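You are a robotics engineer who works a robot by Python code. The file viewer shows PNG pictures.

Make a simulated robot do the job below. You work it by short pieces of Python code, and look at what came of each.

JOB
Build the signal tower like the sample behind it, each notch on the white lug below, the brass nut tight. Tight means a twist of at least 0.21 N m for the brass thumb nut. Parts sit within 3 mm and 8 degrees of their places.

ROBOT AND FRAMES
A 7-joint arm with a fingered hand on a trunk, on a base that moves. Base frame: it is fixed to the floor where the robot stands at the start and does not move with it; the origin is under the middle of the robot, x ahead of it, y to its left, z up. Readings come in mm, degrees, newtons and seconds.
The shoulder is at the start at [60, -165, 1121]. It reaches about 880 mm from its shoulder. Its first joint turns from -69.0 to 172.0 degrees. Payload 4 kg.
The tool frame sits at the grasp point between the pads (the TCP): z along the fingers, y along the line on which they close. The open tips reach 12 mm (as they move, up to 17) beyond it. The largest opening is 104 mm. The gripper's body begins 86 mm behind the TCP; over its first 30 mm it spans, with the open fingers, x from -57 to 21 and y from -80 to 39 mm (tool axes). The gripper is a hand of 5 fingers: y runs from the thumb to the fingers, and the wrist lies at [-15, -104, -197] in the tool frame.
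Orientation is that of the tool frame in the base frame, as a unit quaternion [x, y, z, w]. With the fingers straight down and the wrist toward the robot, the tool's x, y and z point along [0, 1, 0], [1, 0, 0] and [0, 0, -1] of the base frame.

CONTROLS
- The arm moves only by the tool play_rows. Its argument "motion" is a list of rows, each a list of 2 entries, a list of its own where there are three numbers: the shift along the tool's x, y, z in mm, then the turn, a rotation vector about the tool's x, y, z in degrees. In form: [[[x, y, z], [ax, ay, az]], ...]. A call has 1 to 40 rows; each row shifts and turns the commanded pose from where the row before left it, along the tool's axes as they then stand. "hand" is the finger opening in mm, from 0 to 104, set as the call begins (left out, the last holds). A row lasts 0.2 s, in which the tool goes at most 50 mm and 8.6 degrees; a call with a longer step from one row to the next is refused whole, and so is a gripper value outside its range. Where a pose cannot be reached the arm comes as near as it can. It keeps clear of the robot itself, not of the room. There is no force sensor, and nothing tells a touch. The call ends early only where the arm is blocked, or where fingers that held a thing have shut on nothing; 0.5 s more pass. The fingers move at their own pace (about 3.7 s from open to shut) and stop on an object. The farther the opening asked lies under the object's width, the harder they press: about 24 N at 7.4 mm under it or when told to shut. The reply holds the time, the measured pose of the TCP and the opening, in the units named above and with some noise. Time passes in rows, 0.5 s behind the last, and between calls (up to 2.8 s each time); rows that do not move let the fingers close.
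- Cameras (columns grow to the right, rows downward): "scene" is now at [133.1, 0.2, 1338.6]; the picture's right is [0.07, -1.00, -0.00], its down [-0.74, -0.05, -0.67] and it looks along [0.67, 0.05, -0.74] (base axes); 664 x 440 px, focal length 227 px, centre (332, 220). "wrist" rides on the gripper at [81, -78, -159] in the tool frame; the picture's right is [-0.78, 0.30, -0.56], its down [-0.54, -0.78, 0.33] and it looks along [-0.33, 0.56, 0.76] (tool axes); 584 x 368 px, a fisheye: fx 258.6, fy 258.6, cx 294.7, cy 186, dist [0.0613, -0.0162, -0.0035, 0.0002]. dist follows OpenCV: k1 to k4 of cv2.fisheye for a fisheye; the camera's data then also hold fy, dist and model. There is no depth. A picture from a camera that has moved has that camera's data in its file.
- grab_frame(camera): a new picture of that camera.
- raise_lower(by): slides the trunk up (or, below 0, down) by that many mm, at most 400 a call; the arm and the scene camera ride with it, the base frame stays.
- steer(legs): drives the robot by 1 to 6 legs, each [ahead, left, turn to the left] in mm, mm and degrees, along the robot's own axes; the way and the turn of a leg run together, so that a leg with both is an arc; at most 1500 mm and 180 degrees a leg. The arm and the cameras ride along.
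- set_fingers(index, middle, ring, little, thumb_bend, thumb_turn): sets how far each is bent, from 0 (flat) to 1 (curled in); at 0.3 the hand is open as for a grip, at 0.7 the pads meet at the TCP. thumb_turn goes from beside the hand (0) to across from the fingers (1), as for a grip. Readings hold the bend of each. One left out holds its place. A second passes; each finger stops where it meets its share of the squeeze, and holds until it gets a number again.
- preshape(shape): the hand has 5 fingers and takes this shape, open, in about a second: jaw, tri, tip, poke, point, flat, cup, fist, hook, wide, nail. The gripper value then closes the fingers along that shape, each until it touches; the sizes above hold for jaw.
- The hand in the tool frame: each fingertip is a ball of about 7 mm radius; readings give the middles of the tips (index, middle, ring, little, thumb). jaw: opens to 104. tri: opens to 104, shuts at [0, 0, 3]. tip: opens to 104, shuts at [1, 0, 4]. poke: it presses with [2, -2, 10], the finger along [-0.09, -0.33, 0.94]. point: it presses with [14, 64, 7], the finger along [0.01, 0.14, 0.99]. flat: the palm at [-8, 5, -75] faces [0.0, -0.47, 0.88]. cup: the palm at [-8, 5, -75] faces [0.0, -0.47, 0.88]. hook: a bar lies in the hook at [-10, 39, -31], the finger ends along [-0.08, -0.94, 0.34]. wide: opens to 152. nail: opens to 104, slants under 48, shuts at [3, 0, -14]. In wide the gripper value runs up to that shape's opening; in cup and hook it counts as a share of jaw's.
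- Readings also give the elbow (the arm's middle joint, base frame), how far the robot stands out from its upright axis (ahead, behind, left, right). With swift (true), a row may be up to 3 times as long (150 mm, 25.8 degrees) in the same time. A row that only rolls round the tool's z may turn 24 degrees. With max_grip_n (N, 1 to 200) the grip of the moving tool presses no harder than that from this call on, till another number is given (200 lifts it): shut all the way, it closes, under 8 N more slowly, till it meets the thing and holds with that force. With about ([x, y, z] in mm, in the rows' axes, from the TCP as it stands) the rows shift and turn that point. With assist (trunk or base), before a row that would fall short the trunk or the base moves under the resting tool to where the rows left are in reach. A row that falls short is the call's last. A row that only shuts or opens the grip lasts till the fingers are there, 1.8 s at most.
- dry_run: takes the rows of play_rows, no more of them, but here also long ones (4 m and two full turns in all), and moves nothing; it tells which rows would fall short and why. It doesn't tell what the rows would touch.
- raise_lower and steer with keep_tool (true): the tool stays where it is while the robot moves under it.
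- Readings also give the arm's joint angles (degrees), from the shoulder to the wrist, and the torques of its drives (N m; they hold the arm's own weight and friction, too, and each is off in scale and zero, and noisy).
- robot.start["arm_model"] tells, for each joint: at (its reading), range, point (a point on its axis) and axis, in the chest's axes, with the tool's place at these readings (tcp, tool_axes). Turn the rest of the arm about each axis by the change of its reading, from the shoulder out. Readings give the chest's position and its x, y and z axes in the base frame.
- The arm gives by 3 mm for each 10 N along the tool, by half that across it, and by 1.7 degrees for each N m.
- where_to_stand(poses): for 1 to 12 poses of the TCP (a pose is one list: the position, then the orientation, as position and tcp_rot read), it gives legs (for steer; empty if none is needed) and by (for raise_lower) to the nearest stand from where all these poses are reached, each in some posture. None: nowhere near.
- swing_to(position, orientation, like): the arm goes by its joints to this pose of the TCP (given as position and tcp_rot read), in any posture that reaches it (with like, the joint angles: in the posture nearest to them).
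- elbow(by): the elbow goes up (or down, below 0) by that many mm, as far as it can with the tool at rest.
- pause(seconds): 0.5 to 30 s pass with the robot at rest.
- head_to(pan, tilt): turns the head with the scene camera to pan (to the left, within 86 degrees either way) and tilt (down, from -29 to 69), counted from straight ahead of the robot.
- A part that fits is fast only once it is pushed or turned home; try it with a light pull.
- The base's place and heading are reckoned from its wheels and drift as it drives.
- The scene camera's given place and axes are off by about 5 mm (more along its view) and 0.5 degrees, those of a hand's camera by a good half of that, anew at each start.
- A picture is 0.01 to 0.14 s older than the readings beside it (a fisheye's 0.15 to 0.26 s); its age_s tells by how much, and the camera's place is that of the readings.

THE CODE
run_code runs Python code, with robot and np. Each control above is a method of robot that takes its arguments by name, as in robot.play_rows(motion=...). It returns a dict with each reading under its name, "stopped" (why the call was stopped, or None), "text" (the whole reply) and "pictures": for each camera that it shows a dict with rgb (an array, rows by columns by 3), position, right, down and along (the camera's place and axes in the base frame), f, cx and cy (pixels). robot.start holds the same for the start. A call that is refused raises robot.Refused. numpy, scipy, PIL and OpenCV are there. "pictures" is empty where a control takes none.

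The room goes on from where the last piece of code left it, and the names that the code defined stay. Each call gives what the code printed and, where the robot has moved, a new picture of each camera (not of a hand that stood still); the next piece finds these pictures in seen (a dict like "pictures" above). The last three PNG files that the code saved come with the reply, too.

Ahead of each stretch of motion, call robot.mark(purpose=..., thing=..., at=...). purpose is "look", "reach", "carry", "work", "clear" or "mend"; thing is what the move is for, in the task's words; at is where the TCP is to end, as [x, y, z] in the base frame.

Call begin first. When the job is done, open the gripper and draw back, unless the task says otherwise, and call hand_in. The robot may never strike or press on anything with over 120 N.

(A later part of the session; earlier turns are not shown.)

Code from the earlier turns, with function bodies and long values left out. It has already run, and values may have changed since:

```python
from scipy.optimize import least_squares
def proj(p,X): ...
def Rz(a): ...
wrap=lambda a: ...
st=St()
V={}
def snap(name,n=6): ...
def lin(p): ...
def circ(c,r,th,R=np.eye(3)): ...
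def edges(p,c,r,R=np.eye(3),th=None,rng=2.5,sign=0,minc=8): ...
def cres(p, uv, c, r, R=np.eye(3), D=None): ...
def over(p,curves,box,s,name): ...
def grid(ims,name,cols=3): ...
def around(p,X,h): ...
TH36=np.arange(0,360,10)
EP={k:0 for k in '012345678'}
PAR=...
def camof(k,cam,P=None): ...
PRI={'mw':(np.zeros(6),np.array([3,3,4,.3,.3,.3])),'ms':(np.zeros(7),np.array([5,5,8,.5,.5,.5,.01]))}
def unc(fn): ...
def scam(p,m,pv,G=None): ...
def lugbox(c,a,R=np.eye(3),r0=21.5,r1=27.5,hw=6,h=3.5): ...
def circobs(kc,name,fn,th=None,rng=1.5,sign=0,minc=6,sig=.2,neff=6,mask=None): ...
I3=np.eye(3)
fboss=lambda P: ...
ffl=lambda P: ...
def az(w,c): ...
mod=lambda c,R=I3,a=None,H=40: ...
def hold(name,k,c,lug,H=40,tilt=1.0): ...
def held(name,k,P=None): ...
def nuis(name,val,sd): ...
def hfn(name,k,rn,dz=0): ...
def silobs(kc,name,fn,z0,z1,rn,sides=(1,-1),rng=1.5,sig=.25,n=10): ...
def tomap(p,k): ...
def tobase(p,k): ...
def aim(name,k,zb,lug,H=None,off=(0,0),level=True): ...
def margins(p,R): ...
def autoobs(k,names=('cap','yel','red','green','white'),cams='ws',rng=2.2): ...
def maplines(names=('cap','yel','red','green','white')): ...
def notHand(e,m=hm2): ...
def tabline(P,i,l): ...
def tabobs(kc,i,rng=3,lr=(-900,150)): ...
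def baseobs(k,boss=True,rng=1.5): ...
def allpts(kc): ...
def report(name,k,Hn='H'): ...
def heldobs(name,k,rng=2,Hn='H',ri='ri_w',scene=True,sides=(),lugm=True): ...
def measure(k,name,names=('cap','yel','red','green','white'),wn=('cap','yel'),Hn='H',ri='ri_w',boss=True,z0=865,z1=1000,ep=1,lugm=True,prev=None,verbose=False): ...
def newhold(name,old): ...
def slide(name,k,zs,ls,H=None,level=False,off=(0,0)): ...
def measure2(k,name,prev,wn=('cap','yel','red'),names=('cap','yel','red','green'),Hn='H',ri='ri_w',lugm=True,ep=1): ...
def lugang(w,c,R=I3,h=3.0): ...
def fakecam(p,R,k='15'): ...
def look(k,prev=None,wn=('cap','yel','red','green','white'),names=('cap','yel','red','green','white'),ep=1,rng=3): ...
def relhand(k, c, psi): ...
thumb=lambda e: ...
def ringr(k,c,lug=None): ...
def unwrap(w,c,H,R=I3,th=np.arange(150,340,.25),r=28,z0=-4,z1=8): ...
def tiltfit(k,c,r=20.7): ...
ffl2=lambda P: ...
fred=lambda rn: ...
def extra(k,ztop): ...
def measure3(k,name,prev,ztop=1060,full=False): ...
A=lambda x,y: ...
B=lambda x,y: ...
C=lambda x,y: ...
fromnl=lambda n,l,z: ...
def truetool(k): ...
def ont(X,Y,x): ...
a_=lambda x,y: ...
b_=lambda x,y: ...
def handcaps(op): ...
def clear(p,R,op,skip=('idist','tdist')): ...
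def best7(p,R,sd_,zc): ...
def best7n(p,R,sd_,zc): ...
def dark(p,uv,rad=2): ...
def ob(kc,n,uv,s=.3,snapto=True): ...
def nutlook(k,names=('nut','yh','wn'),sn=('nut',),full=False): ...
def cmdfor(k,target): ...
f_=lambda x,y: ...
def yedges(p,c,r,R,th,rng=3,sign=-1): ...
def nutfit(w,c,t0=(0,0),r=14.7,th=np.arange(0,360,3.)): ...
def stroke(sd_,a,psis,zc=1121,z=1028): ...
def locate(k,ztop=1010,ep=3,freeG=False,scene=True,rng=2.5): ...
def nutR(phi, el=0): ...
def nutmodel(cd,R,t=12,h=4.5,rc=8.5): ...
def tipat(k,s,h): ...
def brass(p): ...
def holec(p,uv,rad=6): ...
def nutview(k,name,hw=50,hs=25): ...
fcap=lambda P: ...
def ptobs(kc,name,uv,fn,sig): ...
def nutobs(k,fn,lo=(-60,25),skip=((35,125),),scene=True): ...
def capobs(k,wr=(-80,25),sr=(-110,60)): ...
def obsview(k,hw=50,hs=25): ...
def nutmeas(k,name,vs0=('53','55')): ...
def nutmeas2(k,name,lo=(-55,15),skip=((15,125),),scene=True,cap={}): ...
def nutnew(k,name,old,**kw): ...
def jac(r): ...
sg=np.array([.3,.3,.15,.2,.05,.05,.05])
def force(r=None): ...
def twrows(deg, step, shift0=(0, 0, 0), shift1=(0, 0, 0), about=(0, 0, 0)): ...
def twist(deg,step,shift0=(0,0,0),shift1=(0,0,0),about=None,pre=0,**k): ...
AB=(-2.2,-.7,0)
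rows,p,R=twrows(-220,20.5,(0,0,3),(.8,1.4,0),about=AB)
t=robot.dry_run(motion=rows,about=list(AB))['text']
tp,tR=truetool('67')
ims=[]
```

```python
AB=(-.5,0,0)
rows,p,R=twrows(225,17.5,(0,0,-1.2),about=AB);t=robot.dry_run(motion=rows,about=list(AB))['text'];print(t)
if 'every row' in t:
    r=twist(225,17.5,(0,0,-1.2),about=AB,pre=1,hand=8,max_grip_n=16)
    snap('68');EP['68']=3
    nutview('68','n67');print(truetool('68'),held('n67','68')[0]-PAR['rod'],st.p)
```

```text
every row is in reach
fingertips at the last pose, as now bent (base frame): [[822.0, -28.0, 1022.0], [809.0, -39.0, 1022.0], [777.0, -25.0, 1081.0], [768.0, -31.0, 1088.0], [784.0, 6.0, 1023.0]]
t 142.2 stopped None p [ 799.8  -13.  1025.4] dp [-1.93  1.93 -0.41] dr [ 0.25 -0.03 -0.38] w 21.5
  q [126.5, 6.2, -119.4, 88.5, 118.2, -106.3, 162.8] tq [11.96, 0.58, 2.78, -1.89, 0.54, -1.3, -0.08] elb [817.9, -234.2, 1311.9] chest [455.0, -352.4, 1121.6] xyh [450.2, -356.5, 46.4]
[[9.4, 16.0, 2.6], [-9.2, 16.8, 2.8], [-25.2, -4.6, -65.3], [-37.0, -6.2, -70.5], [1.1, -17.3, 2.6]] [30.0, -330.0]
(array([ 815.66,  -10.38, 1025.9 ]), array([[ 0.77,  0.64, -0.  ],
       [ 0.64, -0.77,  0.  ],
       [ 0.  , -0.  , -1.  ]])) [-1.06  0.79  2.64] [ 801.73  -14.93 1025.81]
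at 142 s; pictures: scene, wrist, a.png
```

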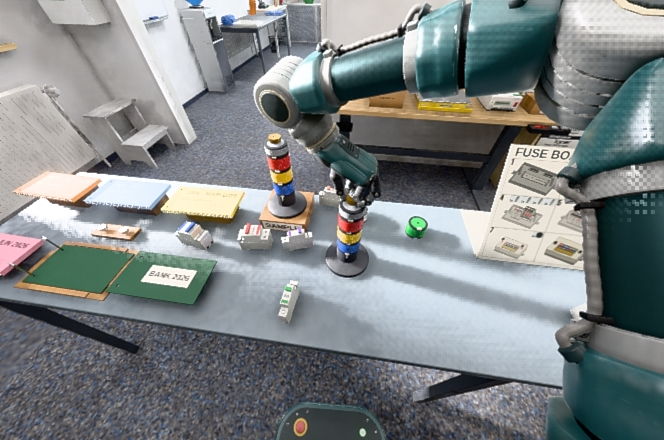

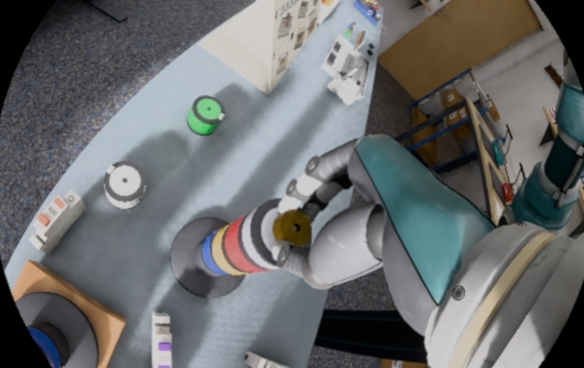

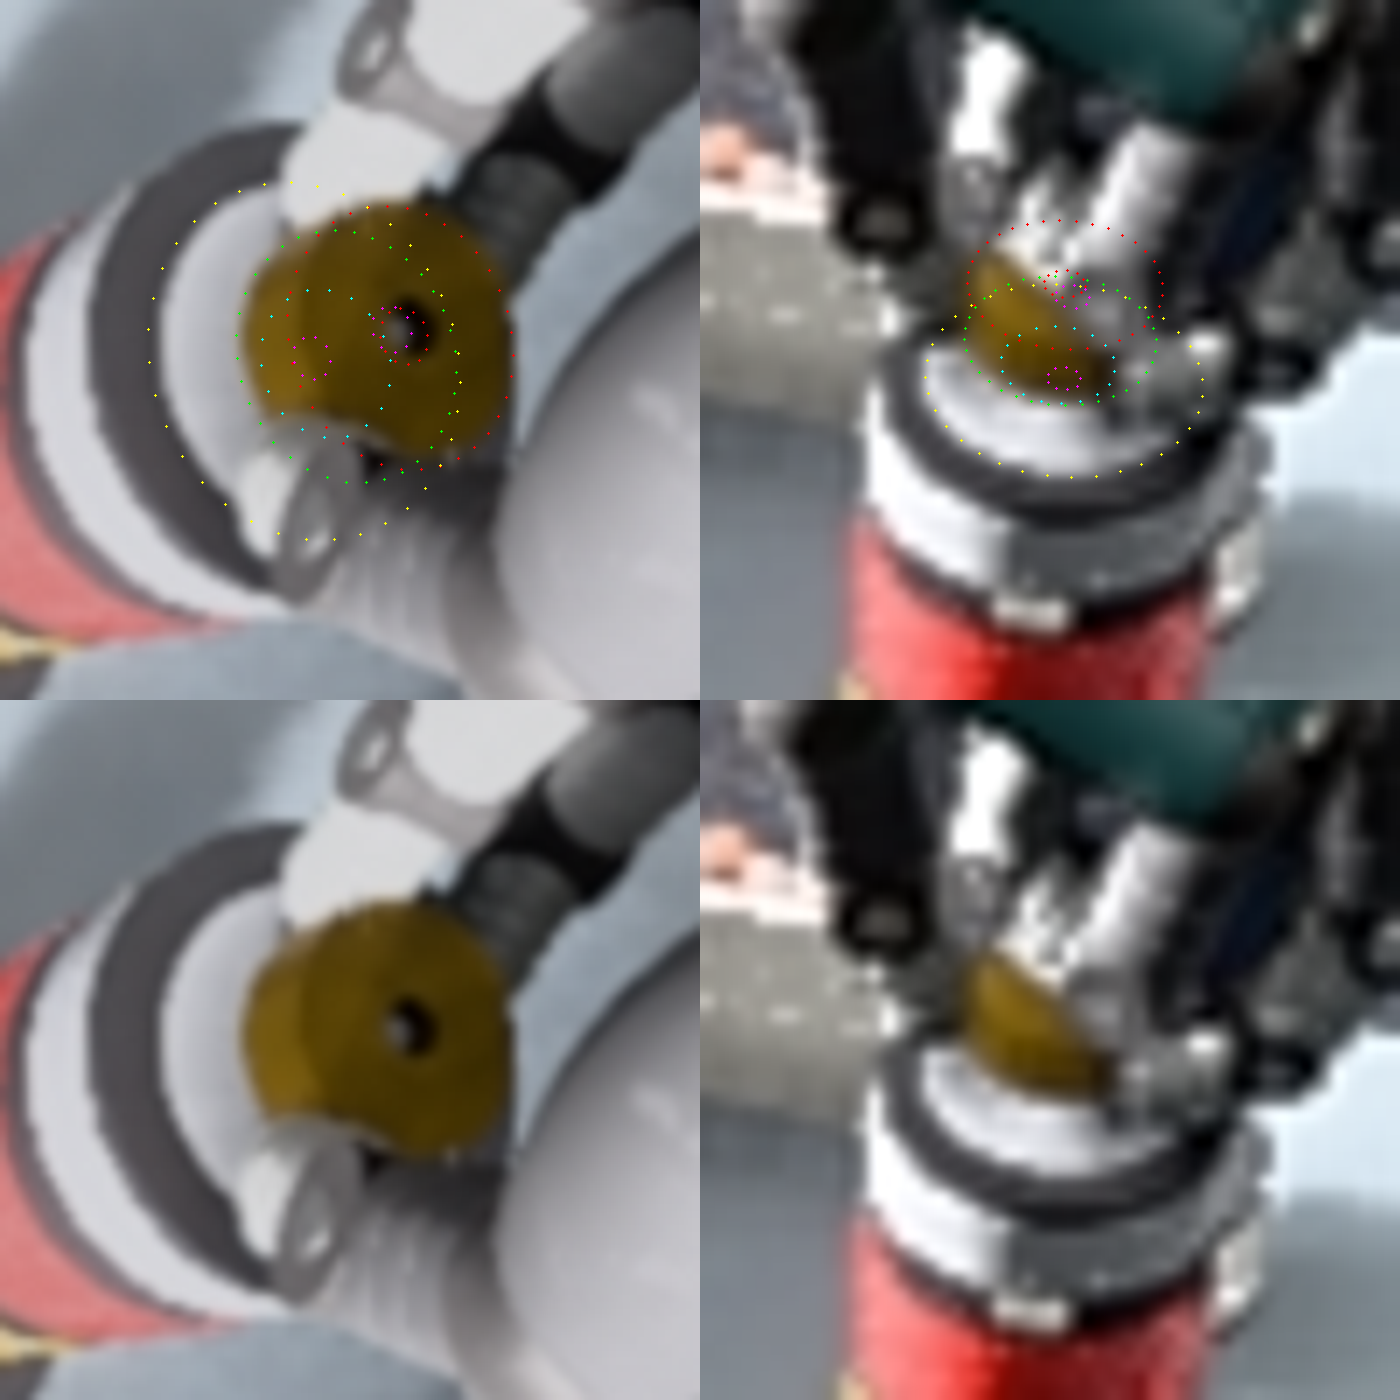

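```python
def stackh(k,show=None):
    # height of the nut's face over the cap's top, from the wrist picture alone (both circles share the rod's axis)
    w=camof(k,'w');tp,tR=truetool(k);th=np.arange(0,360,3.);d=wrap(th-az(w,tp)+180)
    cc=np.r_[PAR['rod'][:2],1009.4]
    for it in range(3):
        e=edges(w,cc,20.85,I3,th=th[(d>-60)&(d<22)],rng=4 if it==0 else 1.5,sign=-1)
        cc[:2]=least_squares(lambda x:cres(w,e,np.r_[x,1009.4],20.85),cc[:2],loss='cauchy',f_scale=.3).x
    cn_=np.r_[cc[:2],1028.-11.7]
    q=dict(w);a=lin(w);q['lin']=np.stack([a[...,2]]*3,-1);u=np.r_[Rz(az(w,tp))[:,1]]
    for it in range(3):
        e2=edges(q,cn_,14.,I3,th=th[(d>-50)&(d<22)],rng=3 if it==0 else 1.5,sign=1)
        x=least_squares(lambda x:cres(w,e2,np.r_[cc[:2],x[0]]+u*x[1],14.),[cn_[2],0],loss='cauchy',f_scale=.3).x;cn_=np.r_[cc[:2],x[0]]+u*x[1]
    if show is not None: show.append(over(w,[e,e2],(252,200,316,264),9,None))
    return round(cn_[2]+11.7-1009.4,2),round(x[1],2),tR.T@(cn_+[0,0,11.7]-tp)
ims=[]
for k in ('63','64','65','66','67','68'): print(k,stackh(k,ims))
grid(ims,'a.png',3)
```

```text
63 (np.float64(20.47), np.float64(-0.62), array([-2.54, -1.86, -1.58]))
64 (np.float64(20.56), np.float64(-0.32), array([-2.46, -1.68, -2.08]))
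65 (np.float64(19.8), np.float64(0.76), array([-2.23, -0.8 , -1.67]))
66 (np.float64(18.23), np.float64(-0.35), array([-3.19, -0.65, -0.93]))
67 (np.float64(20.03), np.float64(-0.35), array([-0.72, -0.55, -2.37]))
68 (np.float64(17.6), np.float64(-0.07), array([-1.64,  1.51, -1.12]))
at 142 s; pictures: a.png
```

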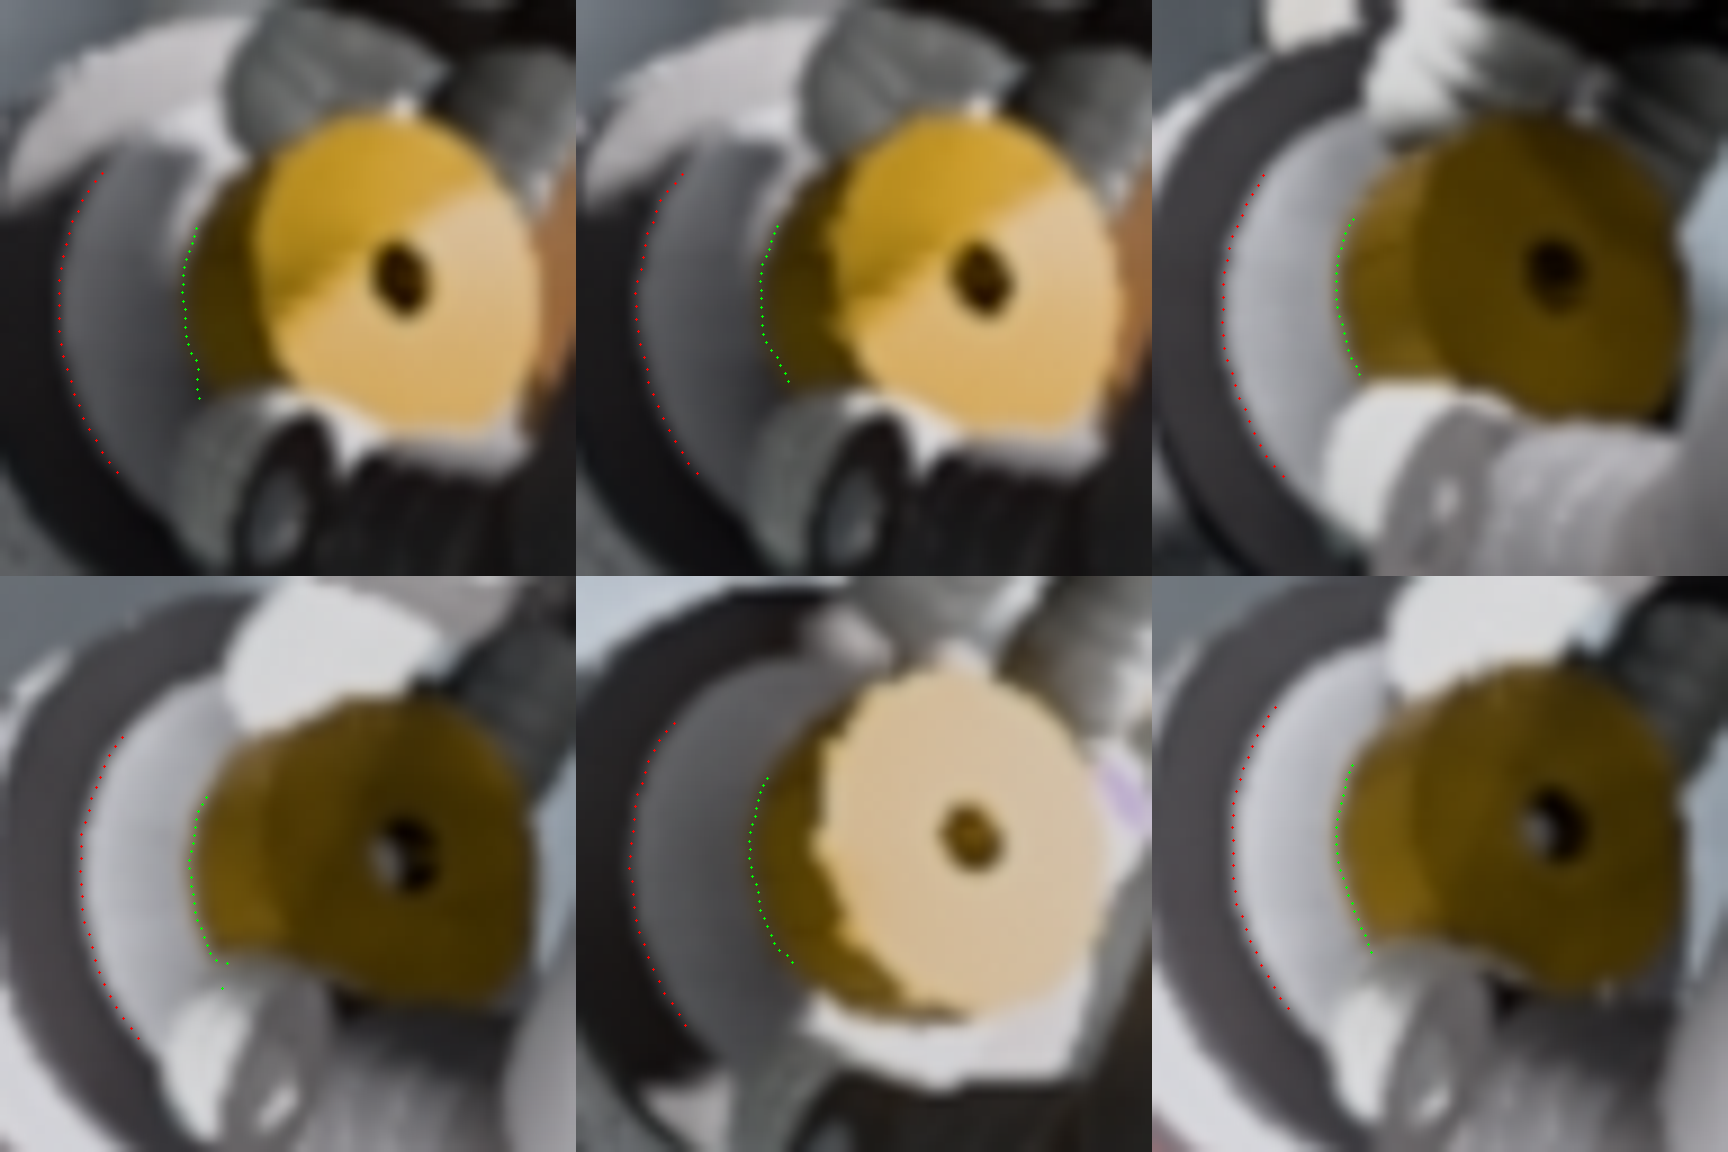

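```python
def back(k,dz0=1.0,dz1=0.):
    twist(-225,21,(0,0,dz0),(0,0,dz1),about=AB,pre=1,hand=34);snap(k);EP[k]=3;print(k,stackh(k,ims))
def fwd(k,dz=-1.2,deg=225,step=17.5,g=16,hand=8):
    twist(deg,step,(0,0,dz),about=AB,pre=2,hand=hand,max_grip_n=g);snap(k);EP[k]=3;print(k,stackh(k,ims))
ims=[]
back('69',1.0,-.3)
if not st.r['stopped']: fwd('70')
grid(ims,'a.png',2)
```

```text
t 146.2 stopped None p [ 799.2  -16.5 1026.3] dp [-2.1  -0.75 -0.21] dr [0.25 0.07 0.22] w 35.9
  q [96.3, 32.1, -81.6, 84.7, 129.8, -90.7, -71.2] tq [12.75, -1.48, 4.29, 0.06, 0.94, 0.08, -0.02] elb [934.4, -323.1, 1155.8] chest [455.6, -353.5, 1121.5] xyh [450.1, -356.5, 46.5]
[[8.1, 23.3, 3.2], [-8.7, 23.5, 4.0], [-25.5, -8.0, -55.4], [-35.6, -8.3, -61.6], [0.2, -24.0, 2.2]] [260.0, -100.0]
69 (np.float64(19.65), np.float64(-0.36), array([-1.98, -0.16, -1.24]))
t 150.5 stopped None p [ 801.2  -13.7 1025.4] dp [-0.53  1.23  0.09] dr [-0.11 -0.04 -0.38] w 20.6
  q [125.5, 6.7, -118.4, 88.1, 117.3, -107.4, 163.0] tq [11.6, 0.73, 2.6, -2.03, 0.44, -1.45, -0.12] elb [823.6, -234.1, 1315.9] chest [454.8, -353.0, 1121.0] xyh [450.2, -356.5, 46.4]
[[8.3, 15.4, 2.9], [-7.9, 16.5, 4.0], [-25.1, -3.9, -65.6], [-37.0, -7.4, -70.3], [-0.4, -17.4, 2.6]] [30.0, -330.0]
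70 (np.float64(17.15), np.float64(-0.25), array([-3.53,  0.85, -0.02]))
at 150 s; pictures: scene, wrist, a.png
```

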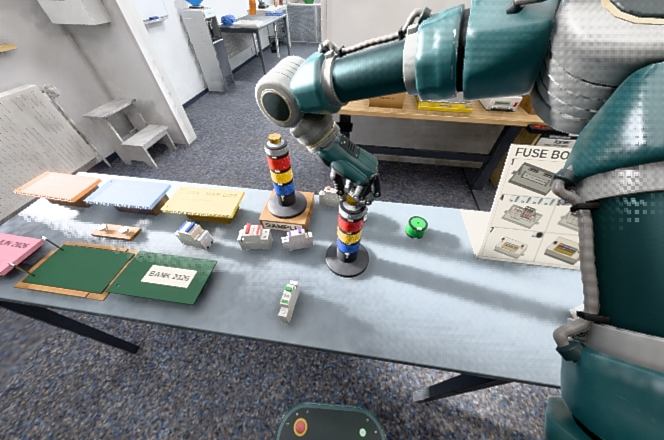

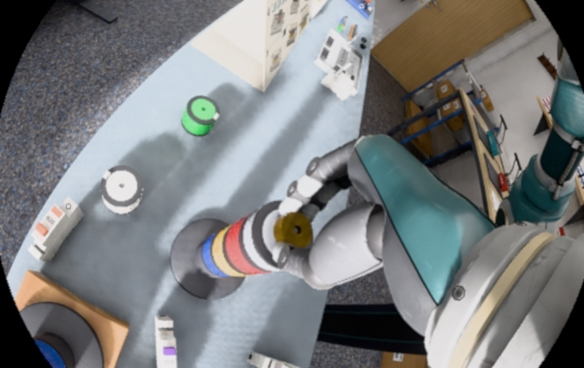

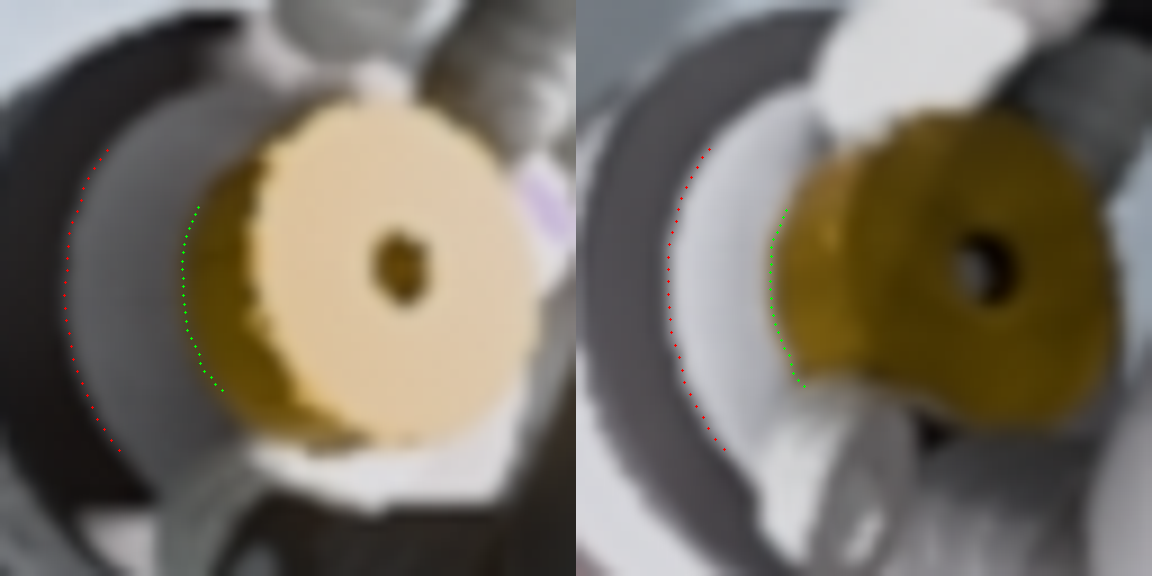

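```python
g=[robot.grab_frame(camera='wrist') for i in range(3)];print([x.get('joint torques') for x in g],[x.get('time') for x in g])
def tqavg(n=12):
    g=[robot.grab_frame(camera='wrist').get('joint torques') for i in range(n)]
    return np.mean([x for x in g if x is not None]+[st.r['joint torques']],0)
TQ={'70':tqavg() if g[0].get('joint torques') else np.mean([V[k]['r']['joint torques'] for k in ('68','70')],0)};print(TQ)
HAS=bool(g[0].get('joint torques'))
def wrench(t,t0,r=None):
    J=jac(st.r if r is None else r)[:,[0,1,2,5]];return np.linalg.lstsq(J/sg[:,None],(np.array(t)-t0)/sg,rcond=None)[0]
ims=[]
back('71',.8,-.5)
if not st.r['stopped']:
    fwd('72',dz=-1.0);TQ['72']=tqavg() if HAS else np.array(st.r['joint torques']);print(TQ['72'],wrench(TQ['72'],TQ['70']))
grid(ims,'a.png',2)
```

```text
[None, None, None] [None, None, None]
{'70': array([11.78,  0.66,  2.69, -1.96,  0.49, -1.38, -0.1 ])}
t 154.5 stopped None p [ 800.9  -16.  1025.7] dp [-0.4  -0.25  0.09] dr [ 0.02  0.49 -0.11] w 32.9
  q [96.0, 31.9, -81.0, 84.2, 129.8, -91.2, -70.7] tq [13.65, -1.96, 4.19, -0.17, 0.77, 0.22, 0.12] elb [935.9, -321.1, 1154.8] chest [455.1, -353.6, 1118.8] xyh [450.1, -356.5, 46.5]
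[[9.0, 24.0, 3.7], [-8.3, 24.2, 3.8], [-25.1, -7.0, -54.9], [-35.6, -8.8, -60.7], [0.5, -25.2, 2.7]] [260.0, -100.0]
71 (np.float64(18.82), np.float64(-0.42), array([-0.39, -0.98, -2.02]))
t 158.6 stopped None p [ 799.9  -15.7 1024.7] dp [-1.83 -0.77  0.09] dr [ 0.11  0.04 -0.01] w 18.5
  q [126.7, 6.0, -120.0, 88.4, 118.4, -106.0, 162.3] tq [11.38, 0.54, 2.27, -2.59, 0.06, -0.91, 0.07] elb [821.1, -238.7, 1318.1] chest [454.1, -353.6, 1121.2] xyh [450.1, -356.5, 46.5]
[[9.3, 15.5, 4.5], [-9.2, 17.7, 4.1], [-25.0, -5.3, -64.2], [-36.9, -5.9, -70.7], [1.1, -18.1, 3.5]] [30.0, -330.0]
72 (np.float64(16.28), np.float64(-0.24), array([-1.22,  1.07, -0.63]))
[11.38  0.54  2.27 -2.59  0.06 -0.91  0.07] [ 1.6   2.37 -1.63 -0.12]
at 159 s; pictures: scene, wrist, a.png
```

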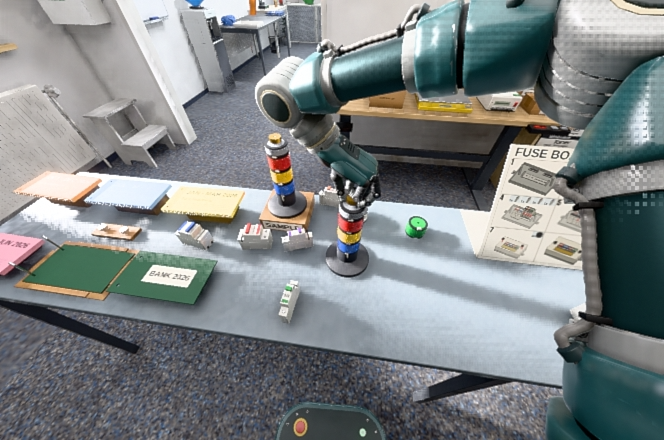

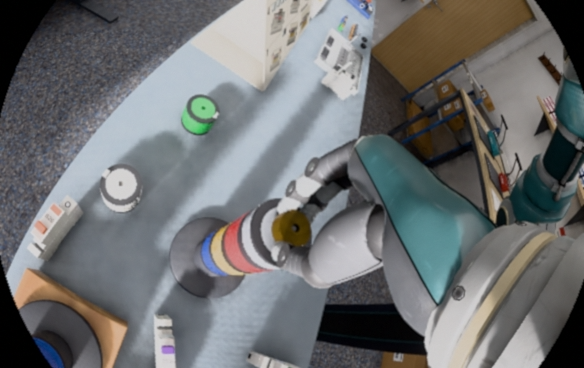

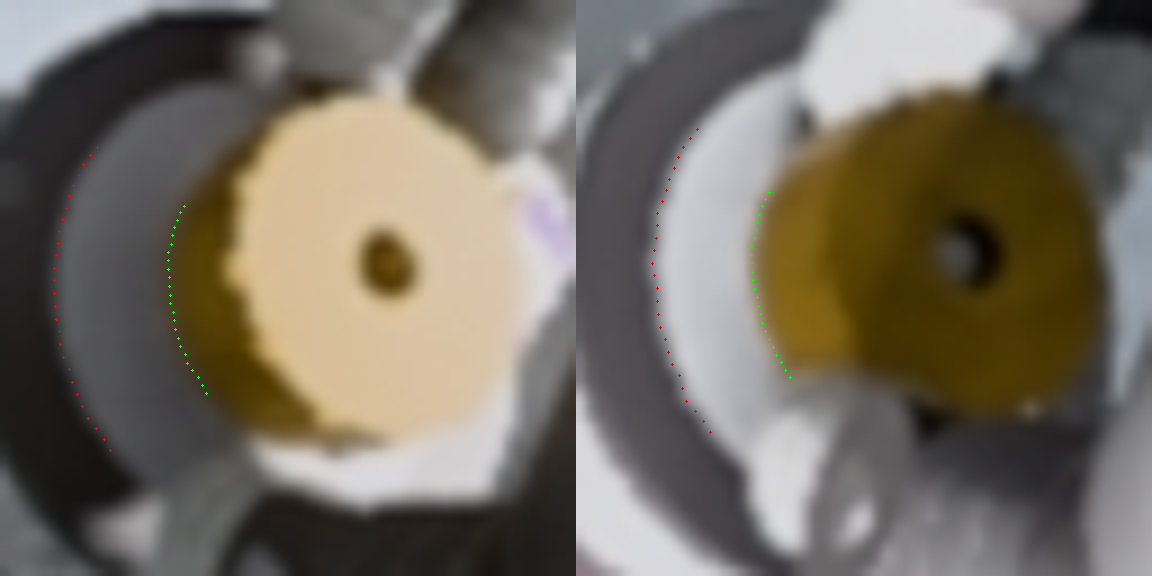

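```python
ims=[]
back('73',.8,-.5)
if not st.r['stopped']:
    fwd('74',dz=-.9);T0_=np.mean([V[k]['r']['joint torques'] for k in ('68','70','72')],0);print(wrench(st.r['joint torques'],T0_))
grid(ims,'a.png',2)
```

```text
t 162.5 stopped None p [ 799.4  -16.9 1025.9] dp [-1.9  -1.15  0.99] dr [0.25 0.07 0.22] w 34.0
  q [95.7, 32.0, -81.0, 84.7, 129.3, -90.9, -71.0] tq [13.4, -1.13, 4.09, 0.21, 0.74, 0.12, 0.0] elb [936.6, -321.6, 1154.2] chest [455.9, -354.4, 1121.4] xyh [450.1, -356.5, 46.5]
[[8.5, 23.7, 3.7], [-8.2, 24.2, 4.2], [-24.3, -7.1, -54.7], [-36.7, -8.1, -62.0], [-0.8, -25.2, 2.9]] [260.0, -100.0]
73 (np.float64(18.15), np.float64(-0.42), array([-1.25, -0.71, -1.67]))
t 166.6 stopped None p [ 801.6  -14.1 1024.7] dp [-0.13  0.83  0.69] dr [ 0.22  0.08 -0.48] w 22.4
  q [125.7, 6.7, -118.6, 88.3, 117.5, -107.1, 163.2] tq [12.32, 0.73, 2.25, -2.5, 0.28, -1.74, 0.0] elb [823.9, -236.4, 1311.3] chest [454.8, -352.2, 1121.1] xyh [450.2, -356.5, 46.5]
[[8.0, 15.6, 3.1], [-9.3, 18.2, 2.6], [-25.0, -4.2, -65.2], [-37.2, -5.5, -71.3], [0.8, -17.2, 2.1]] [30.0, -330.0]
74 (np.float64(16.79), np.float64(-0.75), array([-2.53,  1.18, -1.12]))
[ 0.8  -1.49  1.71 -0.04]
at 167 s; pictures: scene, wrist, a.png
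```

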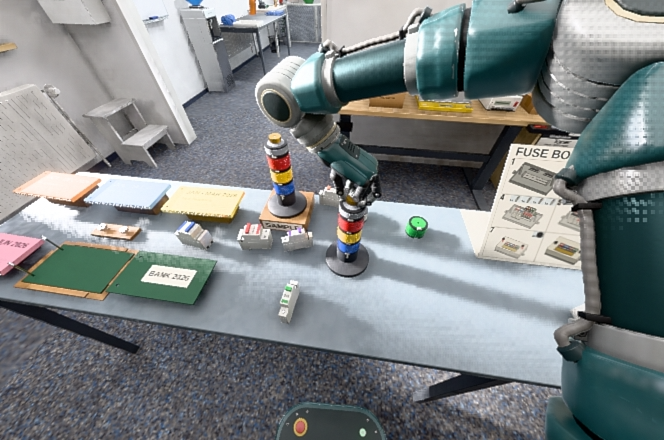

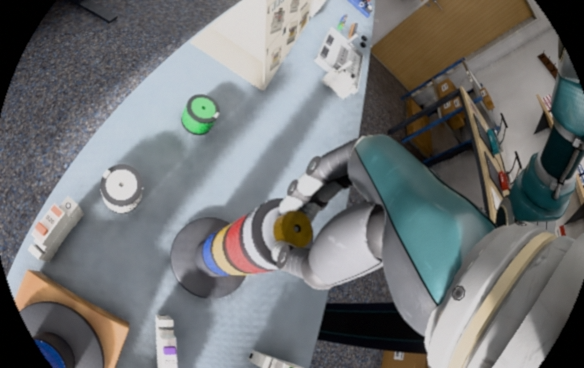

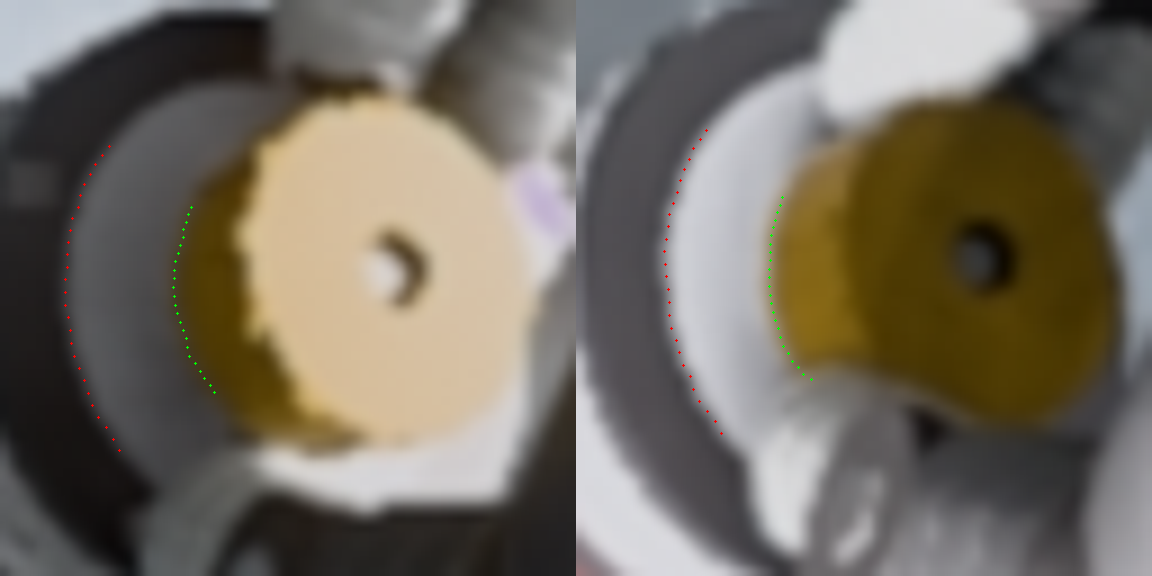

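```python
ims=[]
back('75',.8,-.5)
ims2=[over(V[k]['w'],[],(280,214,310,244),12,None) for k in ('67','69','71','73','75','66','68','70','72','74')]
grid(ims2,'a.png',5)
ims3=[]
for k in ('67','69','71','73','75'):
    p=camof(k,'s');ims3.append(over(p,[],around(p,PAR['rod'],15),12,None))
p=camof('75','s');ims3.append(over(p,[],around(p,PAR['sn'],15),12,None))
grid(ims3,'b.png',3)
```

```text
t 170.6 stopped None p [ 799.9  -15.2 1025. ] dp [-1.4   0.55  0.69] dr [0.18 0.32 0.06] w 34.9
  q [95.2, 31.9, -80.4, 84.6, 128.8, -91.2, -70.7] tq [13.1, -1.29, 3.8, 0.13, 0.91, 0.15, 0.08] elb [933.6, -322.2, 1151.4] chest [455.1, -353.7, 1121.2] xyh [450.1, -356.5, 46.5]
[[8.9, 23.8, 2.5], [-8.7, 23.8, 4.1], [-25.3, -6.7, -55.0], [-37.4, -8.1, -61.6], [-0.1, -24.8, 2.5]] [260.0, -100.0]
75 (np.float64(17.58), np.float64(0.34), array([-0.64, -0.68, -2.33]))
at 171 s; pictures: scene, wrist, a.png, b.png
```

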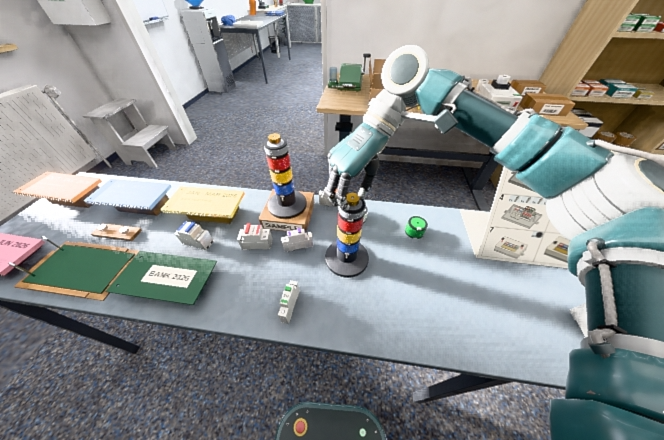

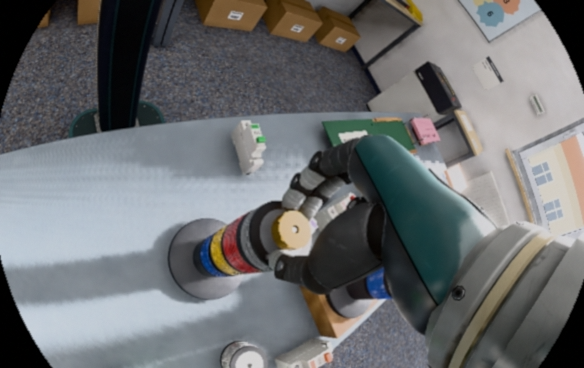

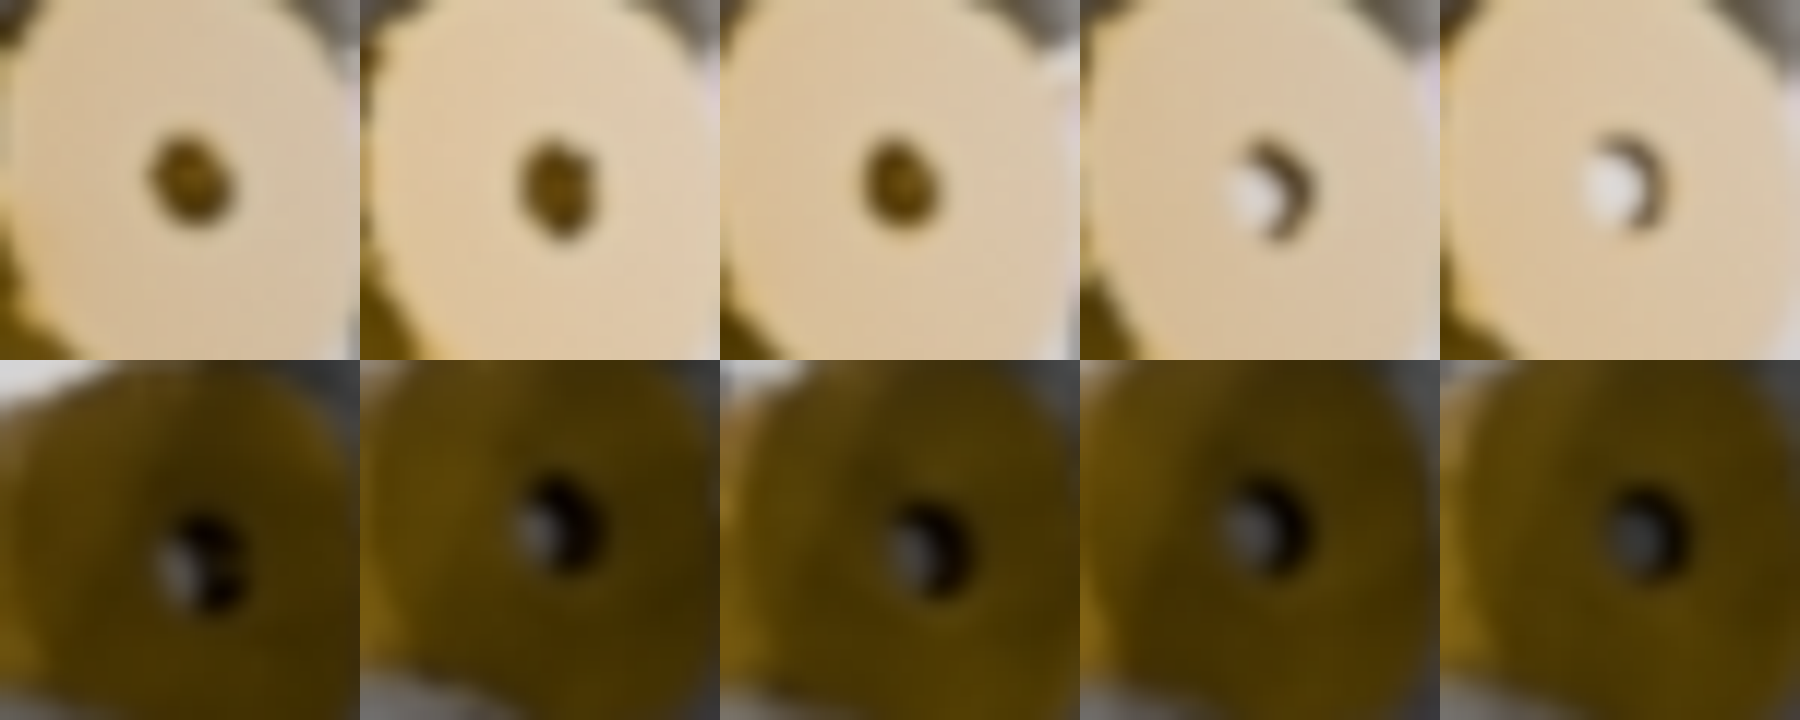

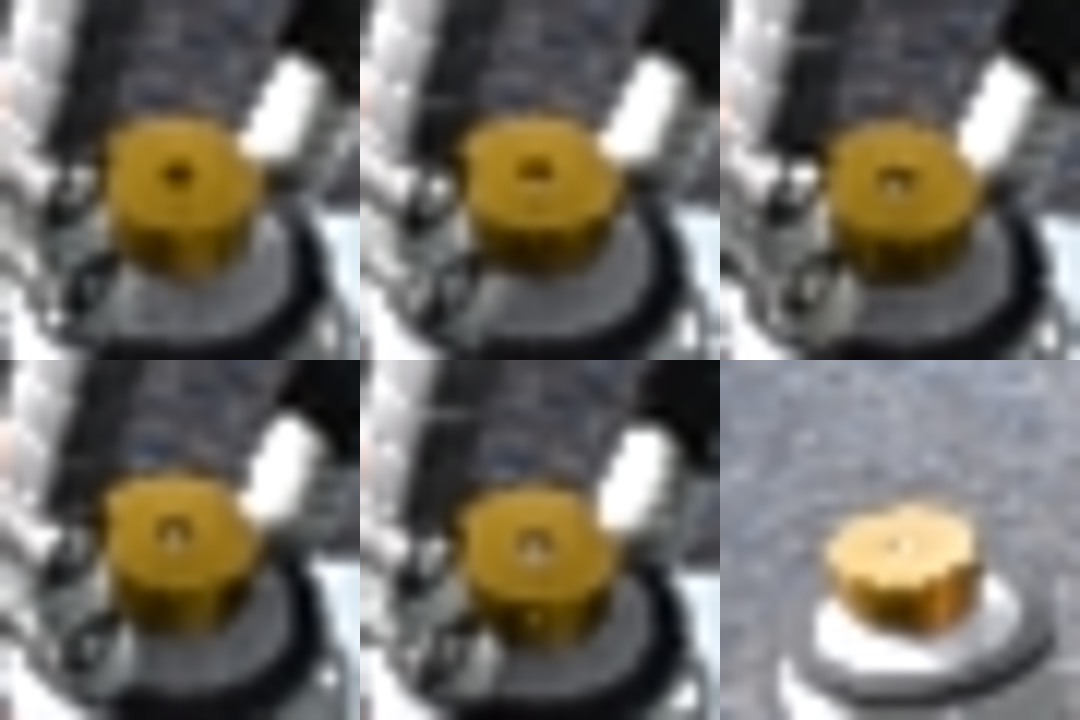

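```python
d=robot.dry_run(motion=[[[0,0,0],[0,0,8]]]);print(d.keys());print(robot.grab_frame(camera='wrist').keys())
for k in V:
    r=V[k]['r'];print(k,r.get('width'),r.get('shape'),r['joint angles'],r['joint torques'])
```

```text
res'])
dict_keys(['stopped', 'text', 'taken', 'pictures'])
0 103.7 jaw [7.0, 116.2, 0.9, 105.1, 107.0, -55.3, 17.0] [5.45, 11.44, 4.35, -2.35, -0.05, 0.72, 0.04]
1 101.8 tri [91.3, 51.0, -84.8, 109.4, 51.9, -85.6, 110.5] [11.66, -1.72, 4.45, 0.13, -0.7, -0.01, -0.01]
2 81.6 tri [82.0, 23.4, -88.0, 88.5, 38.5, -104.3, 149.9] [13.76, -1.1, 4.02, 1.51, -0.82, -0.4, -0.04]
3 81.6 tri [76.9, 18.9, -91.2, 76.4, 34.6, -95.2, 149.6] [9.38, -2.47, 2.17, 1.7, 1.0, 0.71, 0.03]
4 81.6 tri [82.5, 29.4, -88.9, 96.6, 37.7, -98.6, 144.8] [12.99, -0.51, 3.95, 1.46, -0.84, -0.18, -0.1]
5 72.9 tri [81.2, 49.8, -93.9, 104.9, 41.5, -52.2, 105.0] [11.23, -0.14, 4.69, 1.14, -0.47, 0.43, -0.04]
6 72.9 tri [77.9, 47.2, -95.7, 102.0, 36.4, -49.7, 108.7] [11.83, 0.27, 4.77, 1.36, -0.57, 0.22, 0.03]
7 48.2 tri [77.8, 47.2, -95.7, 102.0, 36.3, -49.7, 108.8] [11.96, -0.29, 4.73, 1.68, -0.54, 0.33, 0.01]
8 47.8 tri [99.0, 71.3, -80.1, 111.7, 130.3, -70.7, 1.3] [8.14, -2.31, 4.25, -0.69, 0.86, 0.59, -0.01]
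9 47.8 tri [99.0, 71.1, -80.1, 111.8, 130.2, -70.6, 1.6] [8.05, -2.26, 4.09, -0.76, 0.83, 0.56, -0.02]
10 47.8 tri [96.2, 26.5, -80.2, 68.0, 138.1, -110.9, -48.7] [14.17, -1.26, 3.64, 0.46, 1.12, -0.11, -0.05]
11 47.8 tri [95.4, 27.7, -80.1, 70.6, 137.9, -109.8, -48.1] [14.1, -1.74, 4.1, 0.7, 1.12, -0.04, 0.04]
12 47.8 tri [94.3, 28.0, -80.2, 71.3, 137.0, -108.9, -48.5] [14.24, -0.63, 4.1, 0.74, 1.04, 0.0, -0.06]
13 48.1 tri [88.1, 23.9, -82.8, 70.0, 129.8, -112.3, -62.9] [13.84, -1.36, 4.16, 1.32, 1.03, -0.22, 0.06]
14 47.8 tri [87.5, 21.1, -95.4, 67.9, 128.9, -107.9, -77.0] [13.51, -0.03, 3.27, 0.51, 0.47, -1.0, -0.04]
15 47.8 tri [86.5, 20.4, -95.4, 66.5, 128.2, -107.8, -77.9] [13.03, -1.0, 2.76, 0.14, -0.23, 0.0, -0.21]
16 75.3 tri [84.0, 57.2, -95.5, 83.4, 131.7, -94.9, -66.1] [10.17, 0.34, 4.22, 1.0, 0.91, -0.23, -0.08]
17 75.3 tri [79.4, 56.8, -95.7, 82.5, 129.6, -91.7, -69.3] [10.53, 0.92, 4.15, 1.52, 0.93, -0.3, -0.04]
18 47.4 tri [79.3, 56.8, -95.7, 82.5, 129.6, -91.6, -69.3] [10.86, 0.74, 4.2, 0.85, 1.05, -0.43, 0.0]
19 47.3 tri [101.6, 43.2, -88.6, 86.4, 141.2, -82.9, -25.1] [12.5, -1.55, 4.76, -0.76, 1.02, 0.35, -0.05]
20 47.3 tri [100.7, 43.1, -88.7, 86.3, 140.7, -82.4, -25.7] [12.34, -2.52, 4.72, -0.37, 1.04, 0.28, 0.02]
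21 47.3 tri [99.8, 43.4, -88.7, 87.1, 140.1, -81.6, -26.0] [12.39, -1.54, 4.48, 0.38, 0.95, 0.3, 0.0]
22 47.5 tri [90.2, 44.2, -93.1, 88.9, 135.4, -73.6, -34.1] [12.45, -1.75, 4.55, 0.51, 1.14, 0.15, -0.04]
23 47.9 tri [89.2, 44.1, -93.1, 88.8, 134.8, -72.7, -34.3] [10.41, -1.58, 3.74, 0.74, 0.46, 0.12, -0.13]
24 75.3 tri [105.0, 10.0, -116.1, 118.7, 45.0, -45.0, 112.7] [10.84, 0.4, 3.74, 0.17, -0.58, 0.01, 0.01]
25 75.3 tri [96.8, 11.7, -116.2, 116.0, 39.2, -46.0, 109.7] [11.69, -0.26, 3.99, 0.67, -0.59, 0.11, 0.04]
26 47.7 tri [96.6, 11.5, -116.1, 116.1, 39.0, -46.3, 109.9] [11.34, -0.52, 4.29, 0.79, -0.51, 0.08, 0.0]
27 47.0 tri [104.6, 43.7, -89.9, 90.1, 136.7, -79.2, -29.9] [12.18, -2.44, 4.28, -0.64, 0.82, 0.33, 0.09]
28 47.0 tri [104.2, 44.2, -89.8, 90.9, 136.6, -79.1, -30.2] [12.17, -1.85, 4.38, -0.09, 0.87, 0.44, 0.04]
29 47.0 tri [103.1, 44.5, -89.9, 91.3, 135.9, -78.4, -30.7] [11.97, -2.54, 4.76, -0.3, 0.99, 0.24, -0.02]
30 47.0 tri [97.0, 46.0, -94.1, 94.5, 132.3, -70.9, -34.9] [11.9, -1.36, 4.46, 0.04, 0.76, 0.05, -0.03]
31 77.1 tri [86.3, 75.5, -100.6, 123.5, 121.2, -67.3, -56.0] [6.57, -0.18, 3.5, 1.97, 0.84, 0.21, 0.01]
32 77.1 tri [81.4, 74.0, -102.3, 120.4, 118.7, -63.7, -59.9] [7.23, 0.16, 3.53, 2.15, 0.8, 0.1, -0.05]
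33 47.3 tri [81.0, 73.8, -102.4, 120.3, 118.4, -63.2, -60.1] [7.13, 0.06, 3.41, 2.05, 0.75, -0.04, -0.05]
34 46.4 tri [105.8, 51.6, -90.8, 103.9, 123.7, -65.3, -9.8] [10.95, -2.32, 4.6, -0.54, 0.47, 0.72, -0.02]
35 46.4 tri [106.3, 52.5, -91.4, 105.8, 121.3, -62.9, -5.8] [10.53, -2.7, 4.47, -0.37, 0.47, 0.79, 0.03]
36 46.4 tri [105.2, 52.9, -91.7, 106.8, 120.3, -61.8, -5.8] [10.54, -1.99, 4.58, -0.79, 0.5, 0.66, -0.09]
37 46.5 tri [103.2, 53.8, -95.1, 108.2, 118.6, -57.5, -7.8] [8.9, -2.5, 3.17, -0.17, 0.09, 0.24, -0.15]
38 73.6 tri [103.1, 53.7, -95.2, 108.2, 118.4, -57.5, -7.7] [10.79, -2.93, 4.28, -0.26, 0.48, 0.65, -0.02]
39 73.6 tri [109.3, 51.3, -84.3, 119.1, 130.5, -69.0, -15.7] [8.87, -3.0, 3.44, -1.52, 0.64, 0.52, 0.01]
40 98.3 tip [109.2, 51.5, -84.3, 119.2, 130.6, -69.0, -15.8] [9.81, -3.34, 3.54, -1.71, 0.44, 0.7, 0.02]
41 98.7 tip [107.5, -0.7, -120.1, 114.9, 82.6, -109.3, -134.1] [10.59, 0.94, 2.52, -0.14, 0.0, -1.02, -0.04]
42 39.1 tip [96.3, -0.7, -127.2, 101.5, 69.4, -104.8, -140.0] [12.17, -0.81, 2.81, 0.4, -0.2, -0.92, -0.05]
43 43.2 tip [95.5, -0.1, -128.8, 94.8, 66.7, -100.9, -145.8] [10.8, 0.53, 1.7, 0.14, 0.0, 0.07, -0.22]
44 18.8 tip [95.5, -0.1, -128.9, 95.0, 66.7, -101.3, -145.2] [10.18, -1.24, 2.6, 0.67, 0.17, 0.59, -0.23]
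45 20.5 tip [95.6, -0.6, -127.0, 103.2, 69.2, -105.8, -137.8] [11.89, -0.82, 2.62, 0.42, -0.07, -1.22, 0.05]
46 18.0 tip [93.1, 47.7, -79.9, 105.9, 143.6, -72.8, -3.5] [11.38, -1.01, 4.65, 0.09, 1.17, 0.39, -0.01]
47 0.2 tip [93.1, 47.6, -79.9, 105.9, 143.6, -72.9, -3.6] [10.81, -0.99, 4.42, 0.04, 1.02, 0.4, -0.07]
48 0.2 tip [93.1, 47.6, -79.9, 105.9, 143.6, -72.9, -3.6] [10.81, -0.99, 4.42, 0.04, 1.02, 0.4, -0.07]
49 0.2 tip [77.4, 60.8, -101.3, 133.7, 78.4, -38.4, 15.1] [8.31, -0.1, 2.96, 2.15, 0.28, 0.62, 0.03]
50 0.2 tip [82.9, 62.4, -99.1, 129.4, 92.7, -41.7, 4.8] [8.1, -0.8, 3.47, 1.88, 0.27, 0.82, -0.09]
51 91.8 tri [82.9, 62.4, -99.1, 129.4, 92.7, -41.7, 4.8] [8.48, -0.33, 3.68, 2.03, 0.4, 0.77, 0.0]
52 91.8 tri [82.9, 62.4, -99.1, 129.4, 92.7, -41.7, 4.8] [8.48, -0.33, 3.68, 2.03, 0.4, 0.77, 0.0]
53 47.2 tri [79.6, 53.2, -94.8, 120.2, 108.3, -57.8, -56.6] [9.84, 0.29, 3.8, 2.21, 0.71, 0.47, 0.09]
54 17.5 tri [77.2, 52.7, -95.8, 119.1, 106.2, -56.3, -57.6] [8.54, 0.34, 3.17, 2.38, 0.77, 0.41, -0.06]
55 16.6 tri [100.6, 39.6, -83.2, 94.7, 126.0, -77.1, -47.0] [12.74, -1.24, 4.84, 0.04, 0.73, 0.51, 0.04]
56 16.6 tri [100.1, 38.6, -83.2, 93.5, 125.6, -77.0, -47.3] [12.32, -1.59, 4.62, -0.1, 0.69, 0.58, 0.06]
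57 16.8 tri [99.7, 38.7, -83.3, 94.1, 125.2, -76.4, -47.2] [12.39, -1.21, 4.65, -0.46, 0.73, 0.5, -0.01]
58 16.8 tri [99.6, 39.2, -83.3, 94.5, 125.1, -76.4, -47.3] [12.06, -1.66, 4.69, -0.22, 0.73, 0.55, -0.04]
59 16.9 tri [99.4, 39.2, -83.3, 94.5, 125.0, -76.3, -47.4] [11.12, -0.97, 3.84, -0.04, 0.33, 0.4, -0.05]
60 17.1 tri [99.3, 39.1, -83.3, 94.5, 124.9, -76.3, -47.4] [11.66, -2.48, 3.89, -0.04, 0.5, 0.4, 0.02]
61 16.5 tri [99.2, 38.9, -83.3, 94.5, 124.8, -76.1, -47.2] [12.46, -2.35, 4.93, 0.01, 0.78, 0.68, 0.09]
62 16.3 tri [98.8, 38.8, -83.4, 94.7, 124.3, -75.7, -47.2] [11.73, -2.68, 4.76, 0.42, 0.94, 0.97, 0.03]
63 16.3 tri [98.1, 39.5, -83.3, 95.2, 124.2, -75.2, -47.6] [11.22, -1.41, 3.92, -0.25, 0.51, -0.28, 0.05]
64 16.3 tri [98.5, 39.5, -84.1, 95.3, 124.4, -74.7, -47.8] [9.55, -1.9, 2.07, 0.95, 0.41, -0.54, 0.01]
65 16.3 tri [117.5, 39.2, -101.2, 121.2, 75.9, -71.1, 73.3] [9.49, -2.71, 2.45, -0.29, 0.11, -0.12, -0.02]
66 16.9 tri [125.9, 7.5, -117.8, 90.0, 114.4, -106.5, 158.7] [10.84, 0.64, 1.98, -2.73, -0.41, -0.22, 0.12]
67 34.4 tri [96.7, 32.2, -82.3, 84.6, 130.3, -90.3, -71.4] [13.33, -1.82, 4.06, 0.08, 0.79, 0.2, 0.04]
68 21.5 tri [126.5, 6.2, -119.4, 88.5, 118.2, -106.3, 162.8] [11.96, 0.58, 2.78, -1.89, 0.54, -1.3, -0.08]
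69 35.9 tri [96.3, 32.1, -81.6, 84.7, 129.8, -90.7, -71.2] [12.75, -1.48, 4.29, 0.06, 0.94, 0.08, -0.02]
70 20.6 tri [125.5, 6.7, -118.4, 88.1, 117.3, -107.4, 163.0] [11.6, 0.73, 2.6, -2.03, 0.44, -1.45, -0.12]
71 32.9 tri [96.0, 31.9, -81.0, 84.2, 129.8, -91.2, -70.7] [13.65, -1.96, 4.19, -0.17, 0.77, 0.22, 0.12]
72 18.5 tri [126.7, 6.0, -120.0, 88.4, 118.4, -106.0, 162.3] [11.38, 0.54, 2.27, -2.59, 0.06, -0.91, 0.07]
73 34.0 tri [95.7, 32.0, -81.0, 84.7, 129.3, -90.9, -71.0] [13.4, -1.13, 4.09, 0.21, 0.74, 0.12, 0.0]
74 22.4 tri [125.7, 6.7, -118.6, 88.3, 117.5, -107.1, 163.2] [12.32, 0.73, 2.25, -2.5, 0.28, -1.74, 0.0]
75 34.9 tri [95.2, 31.9, -80.4, 84.6, 128.8, -91.2, -70.7] [13.1, -1.29, 3.8, 0.13, 0.91, 0.15, 0.08]
at 171 s; pictures: scene, wrist
```

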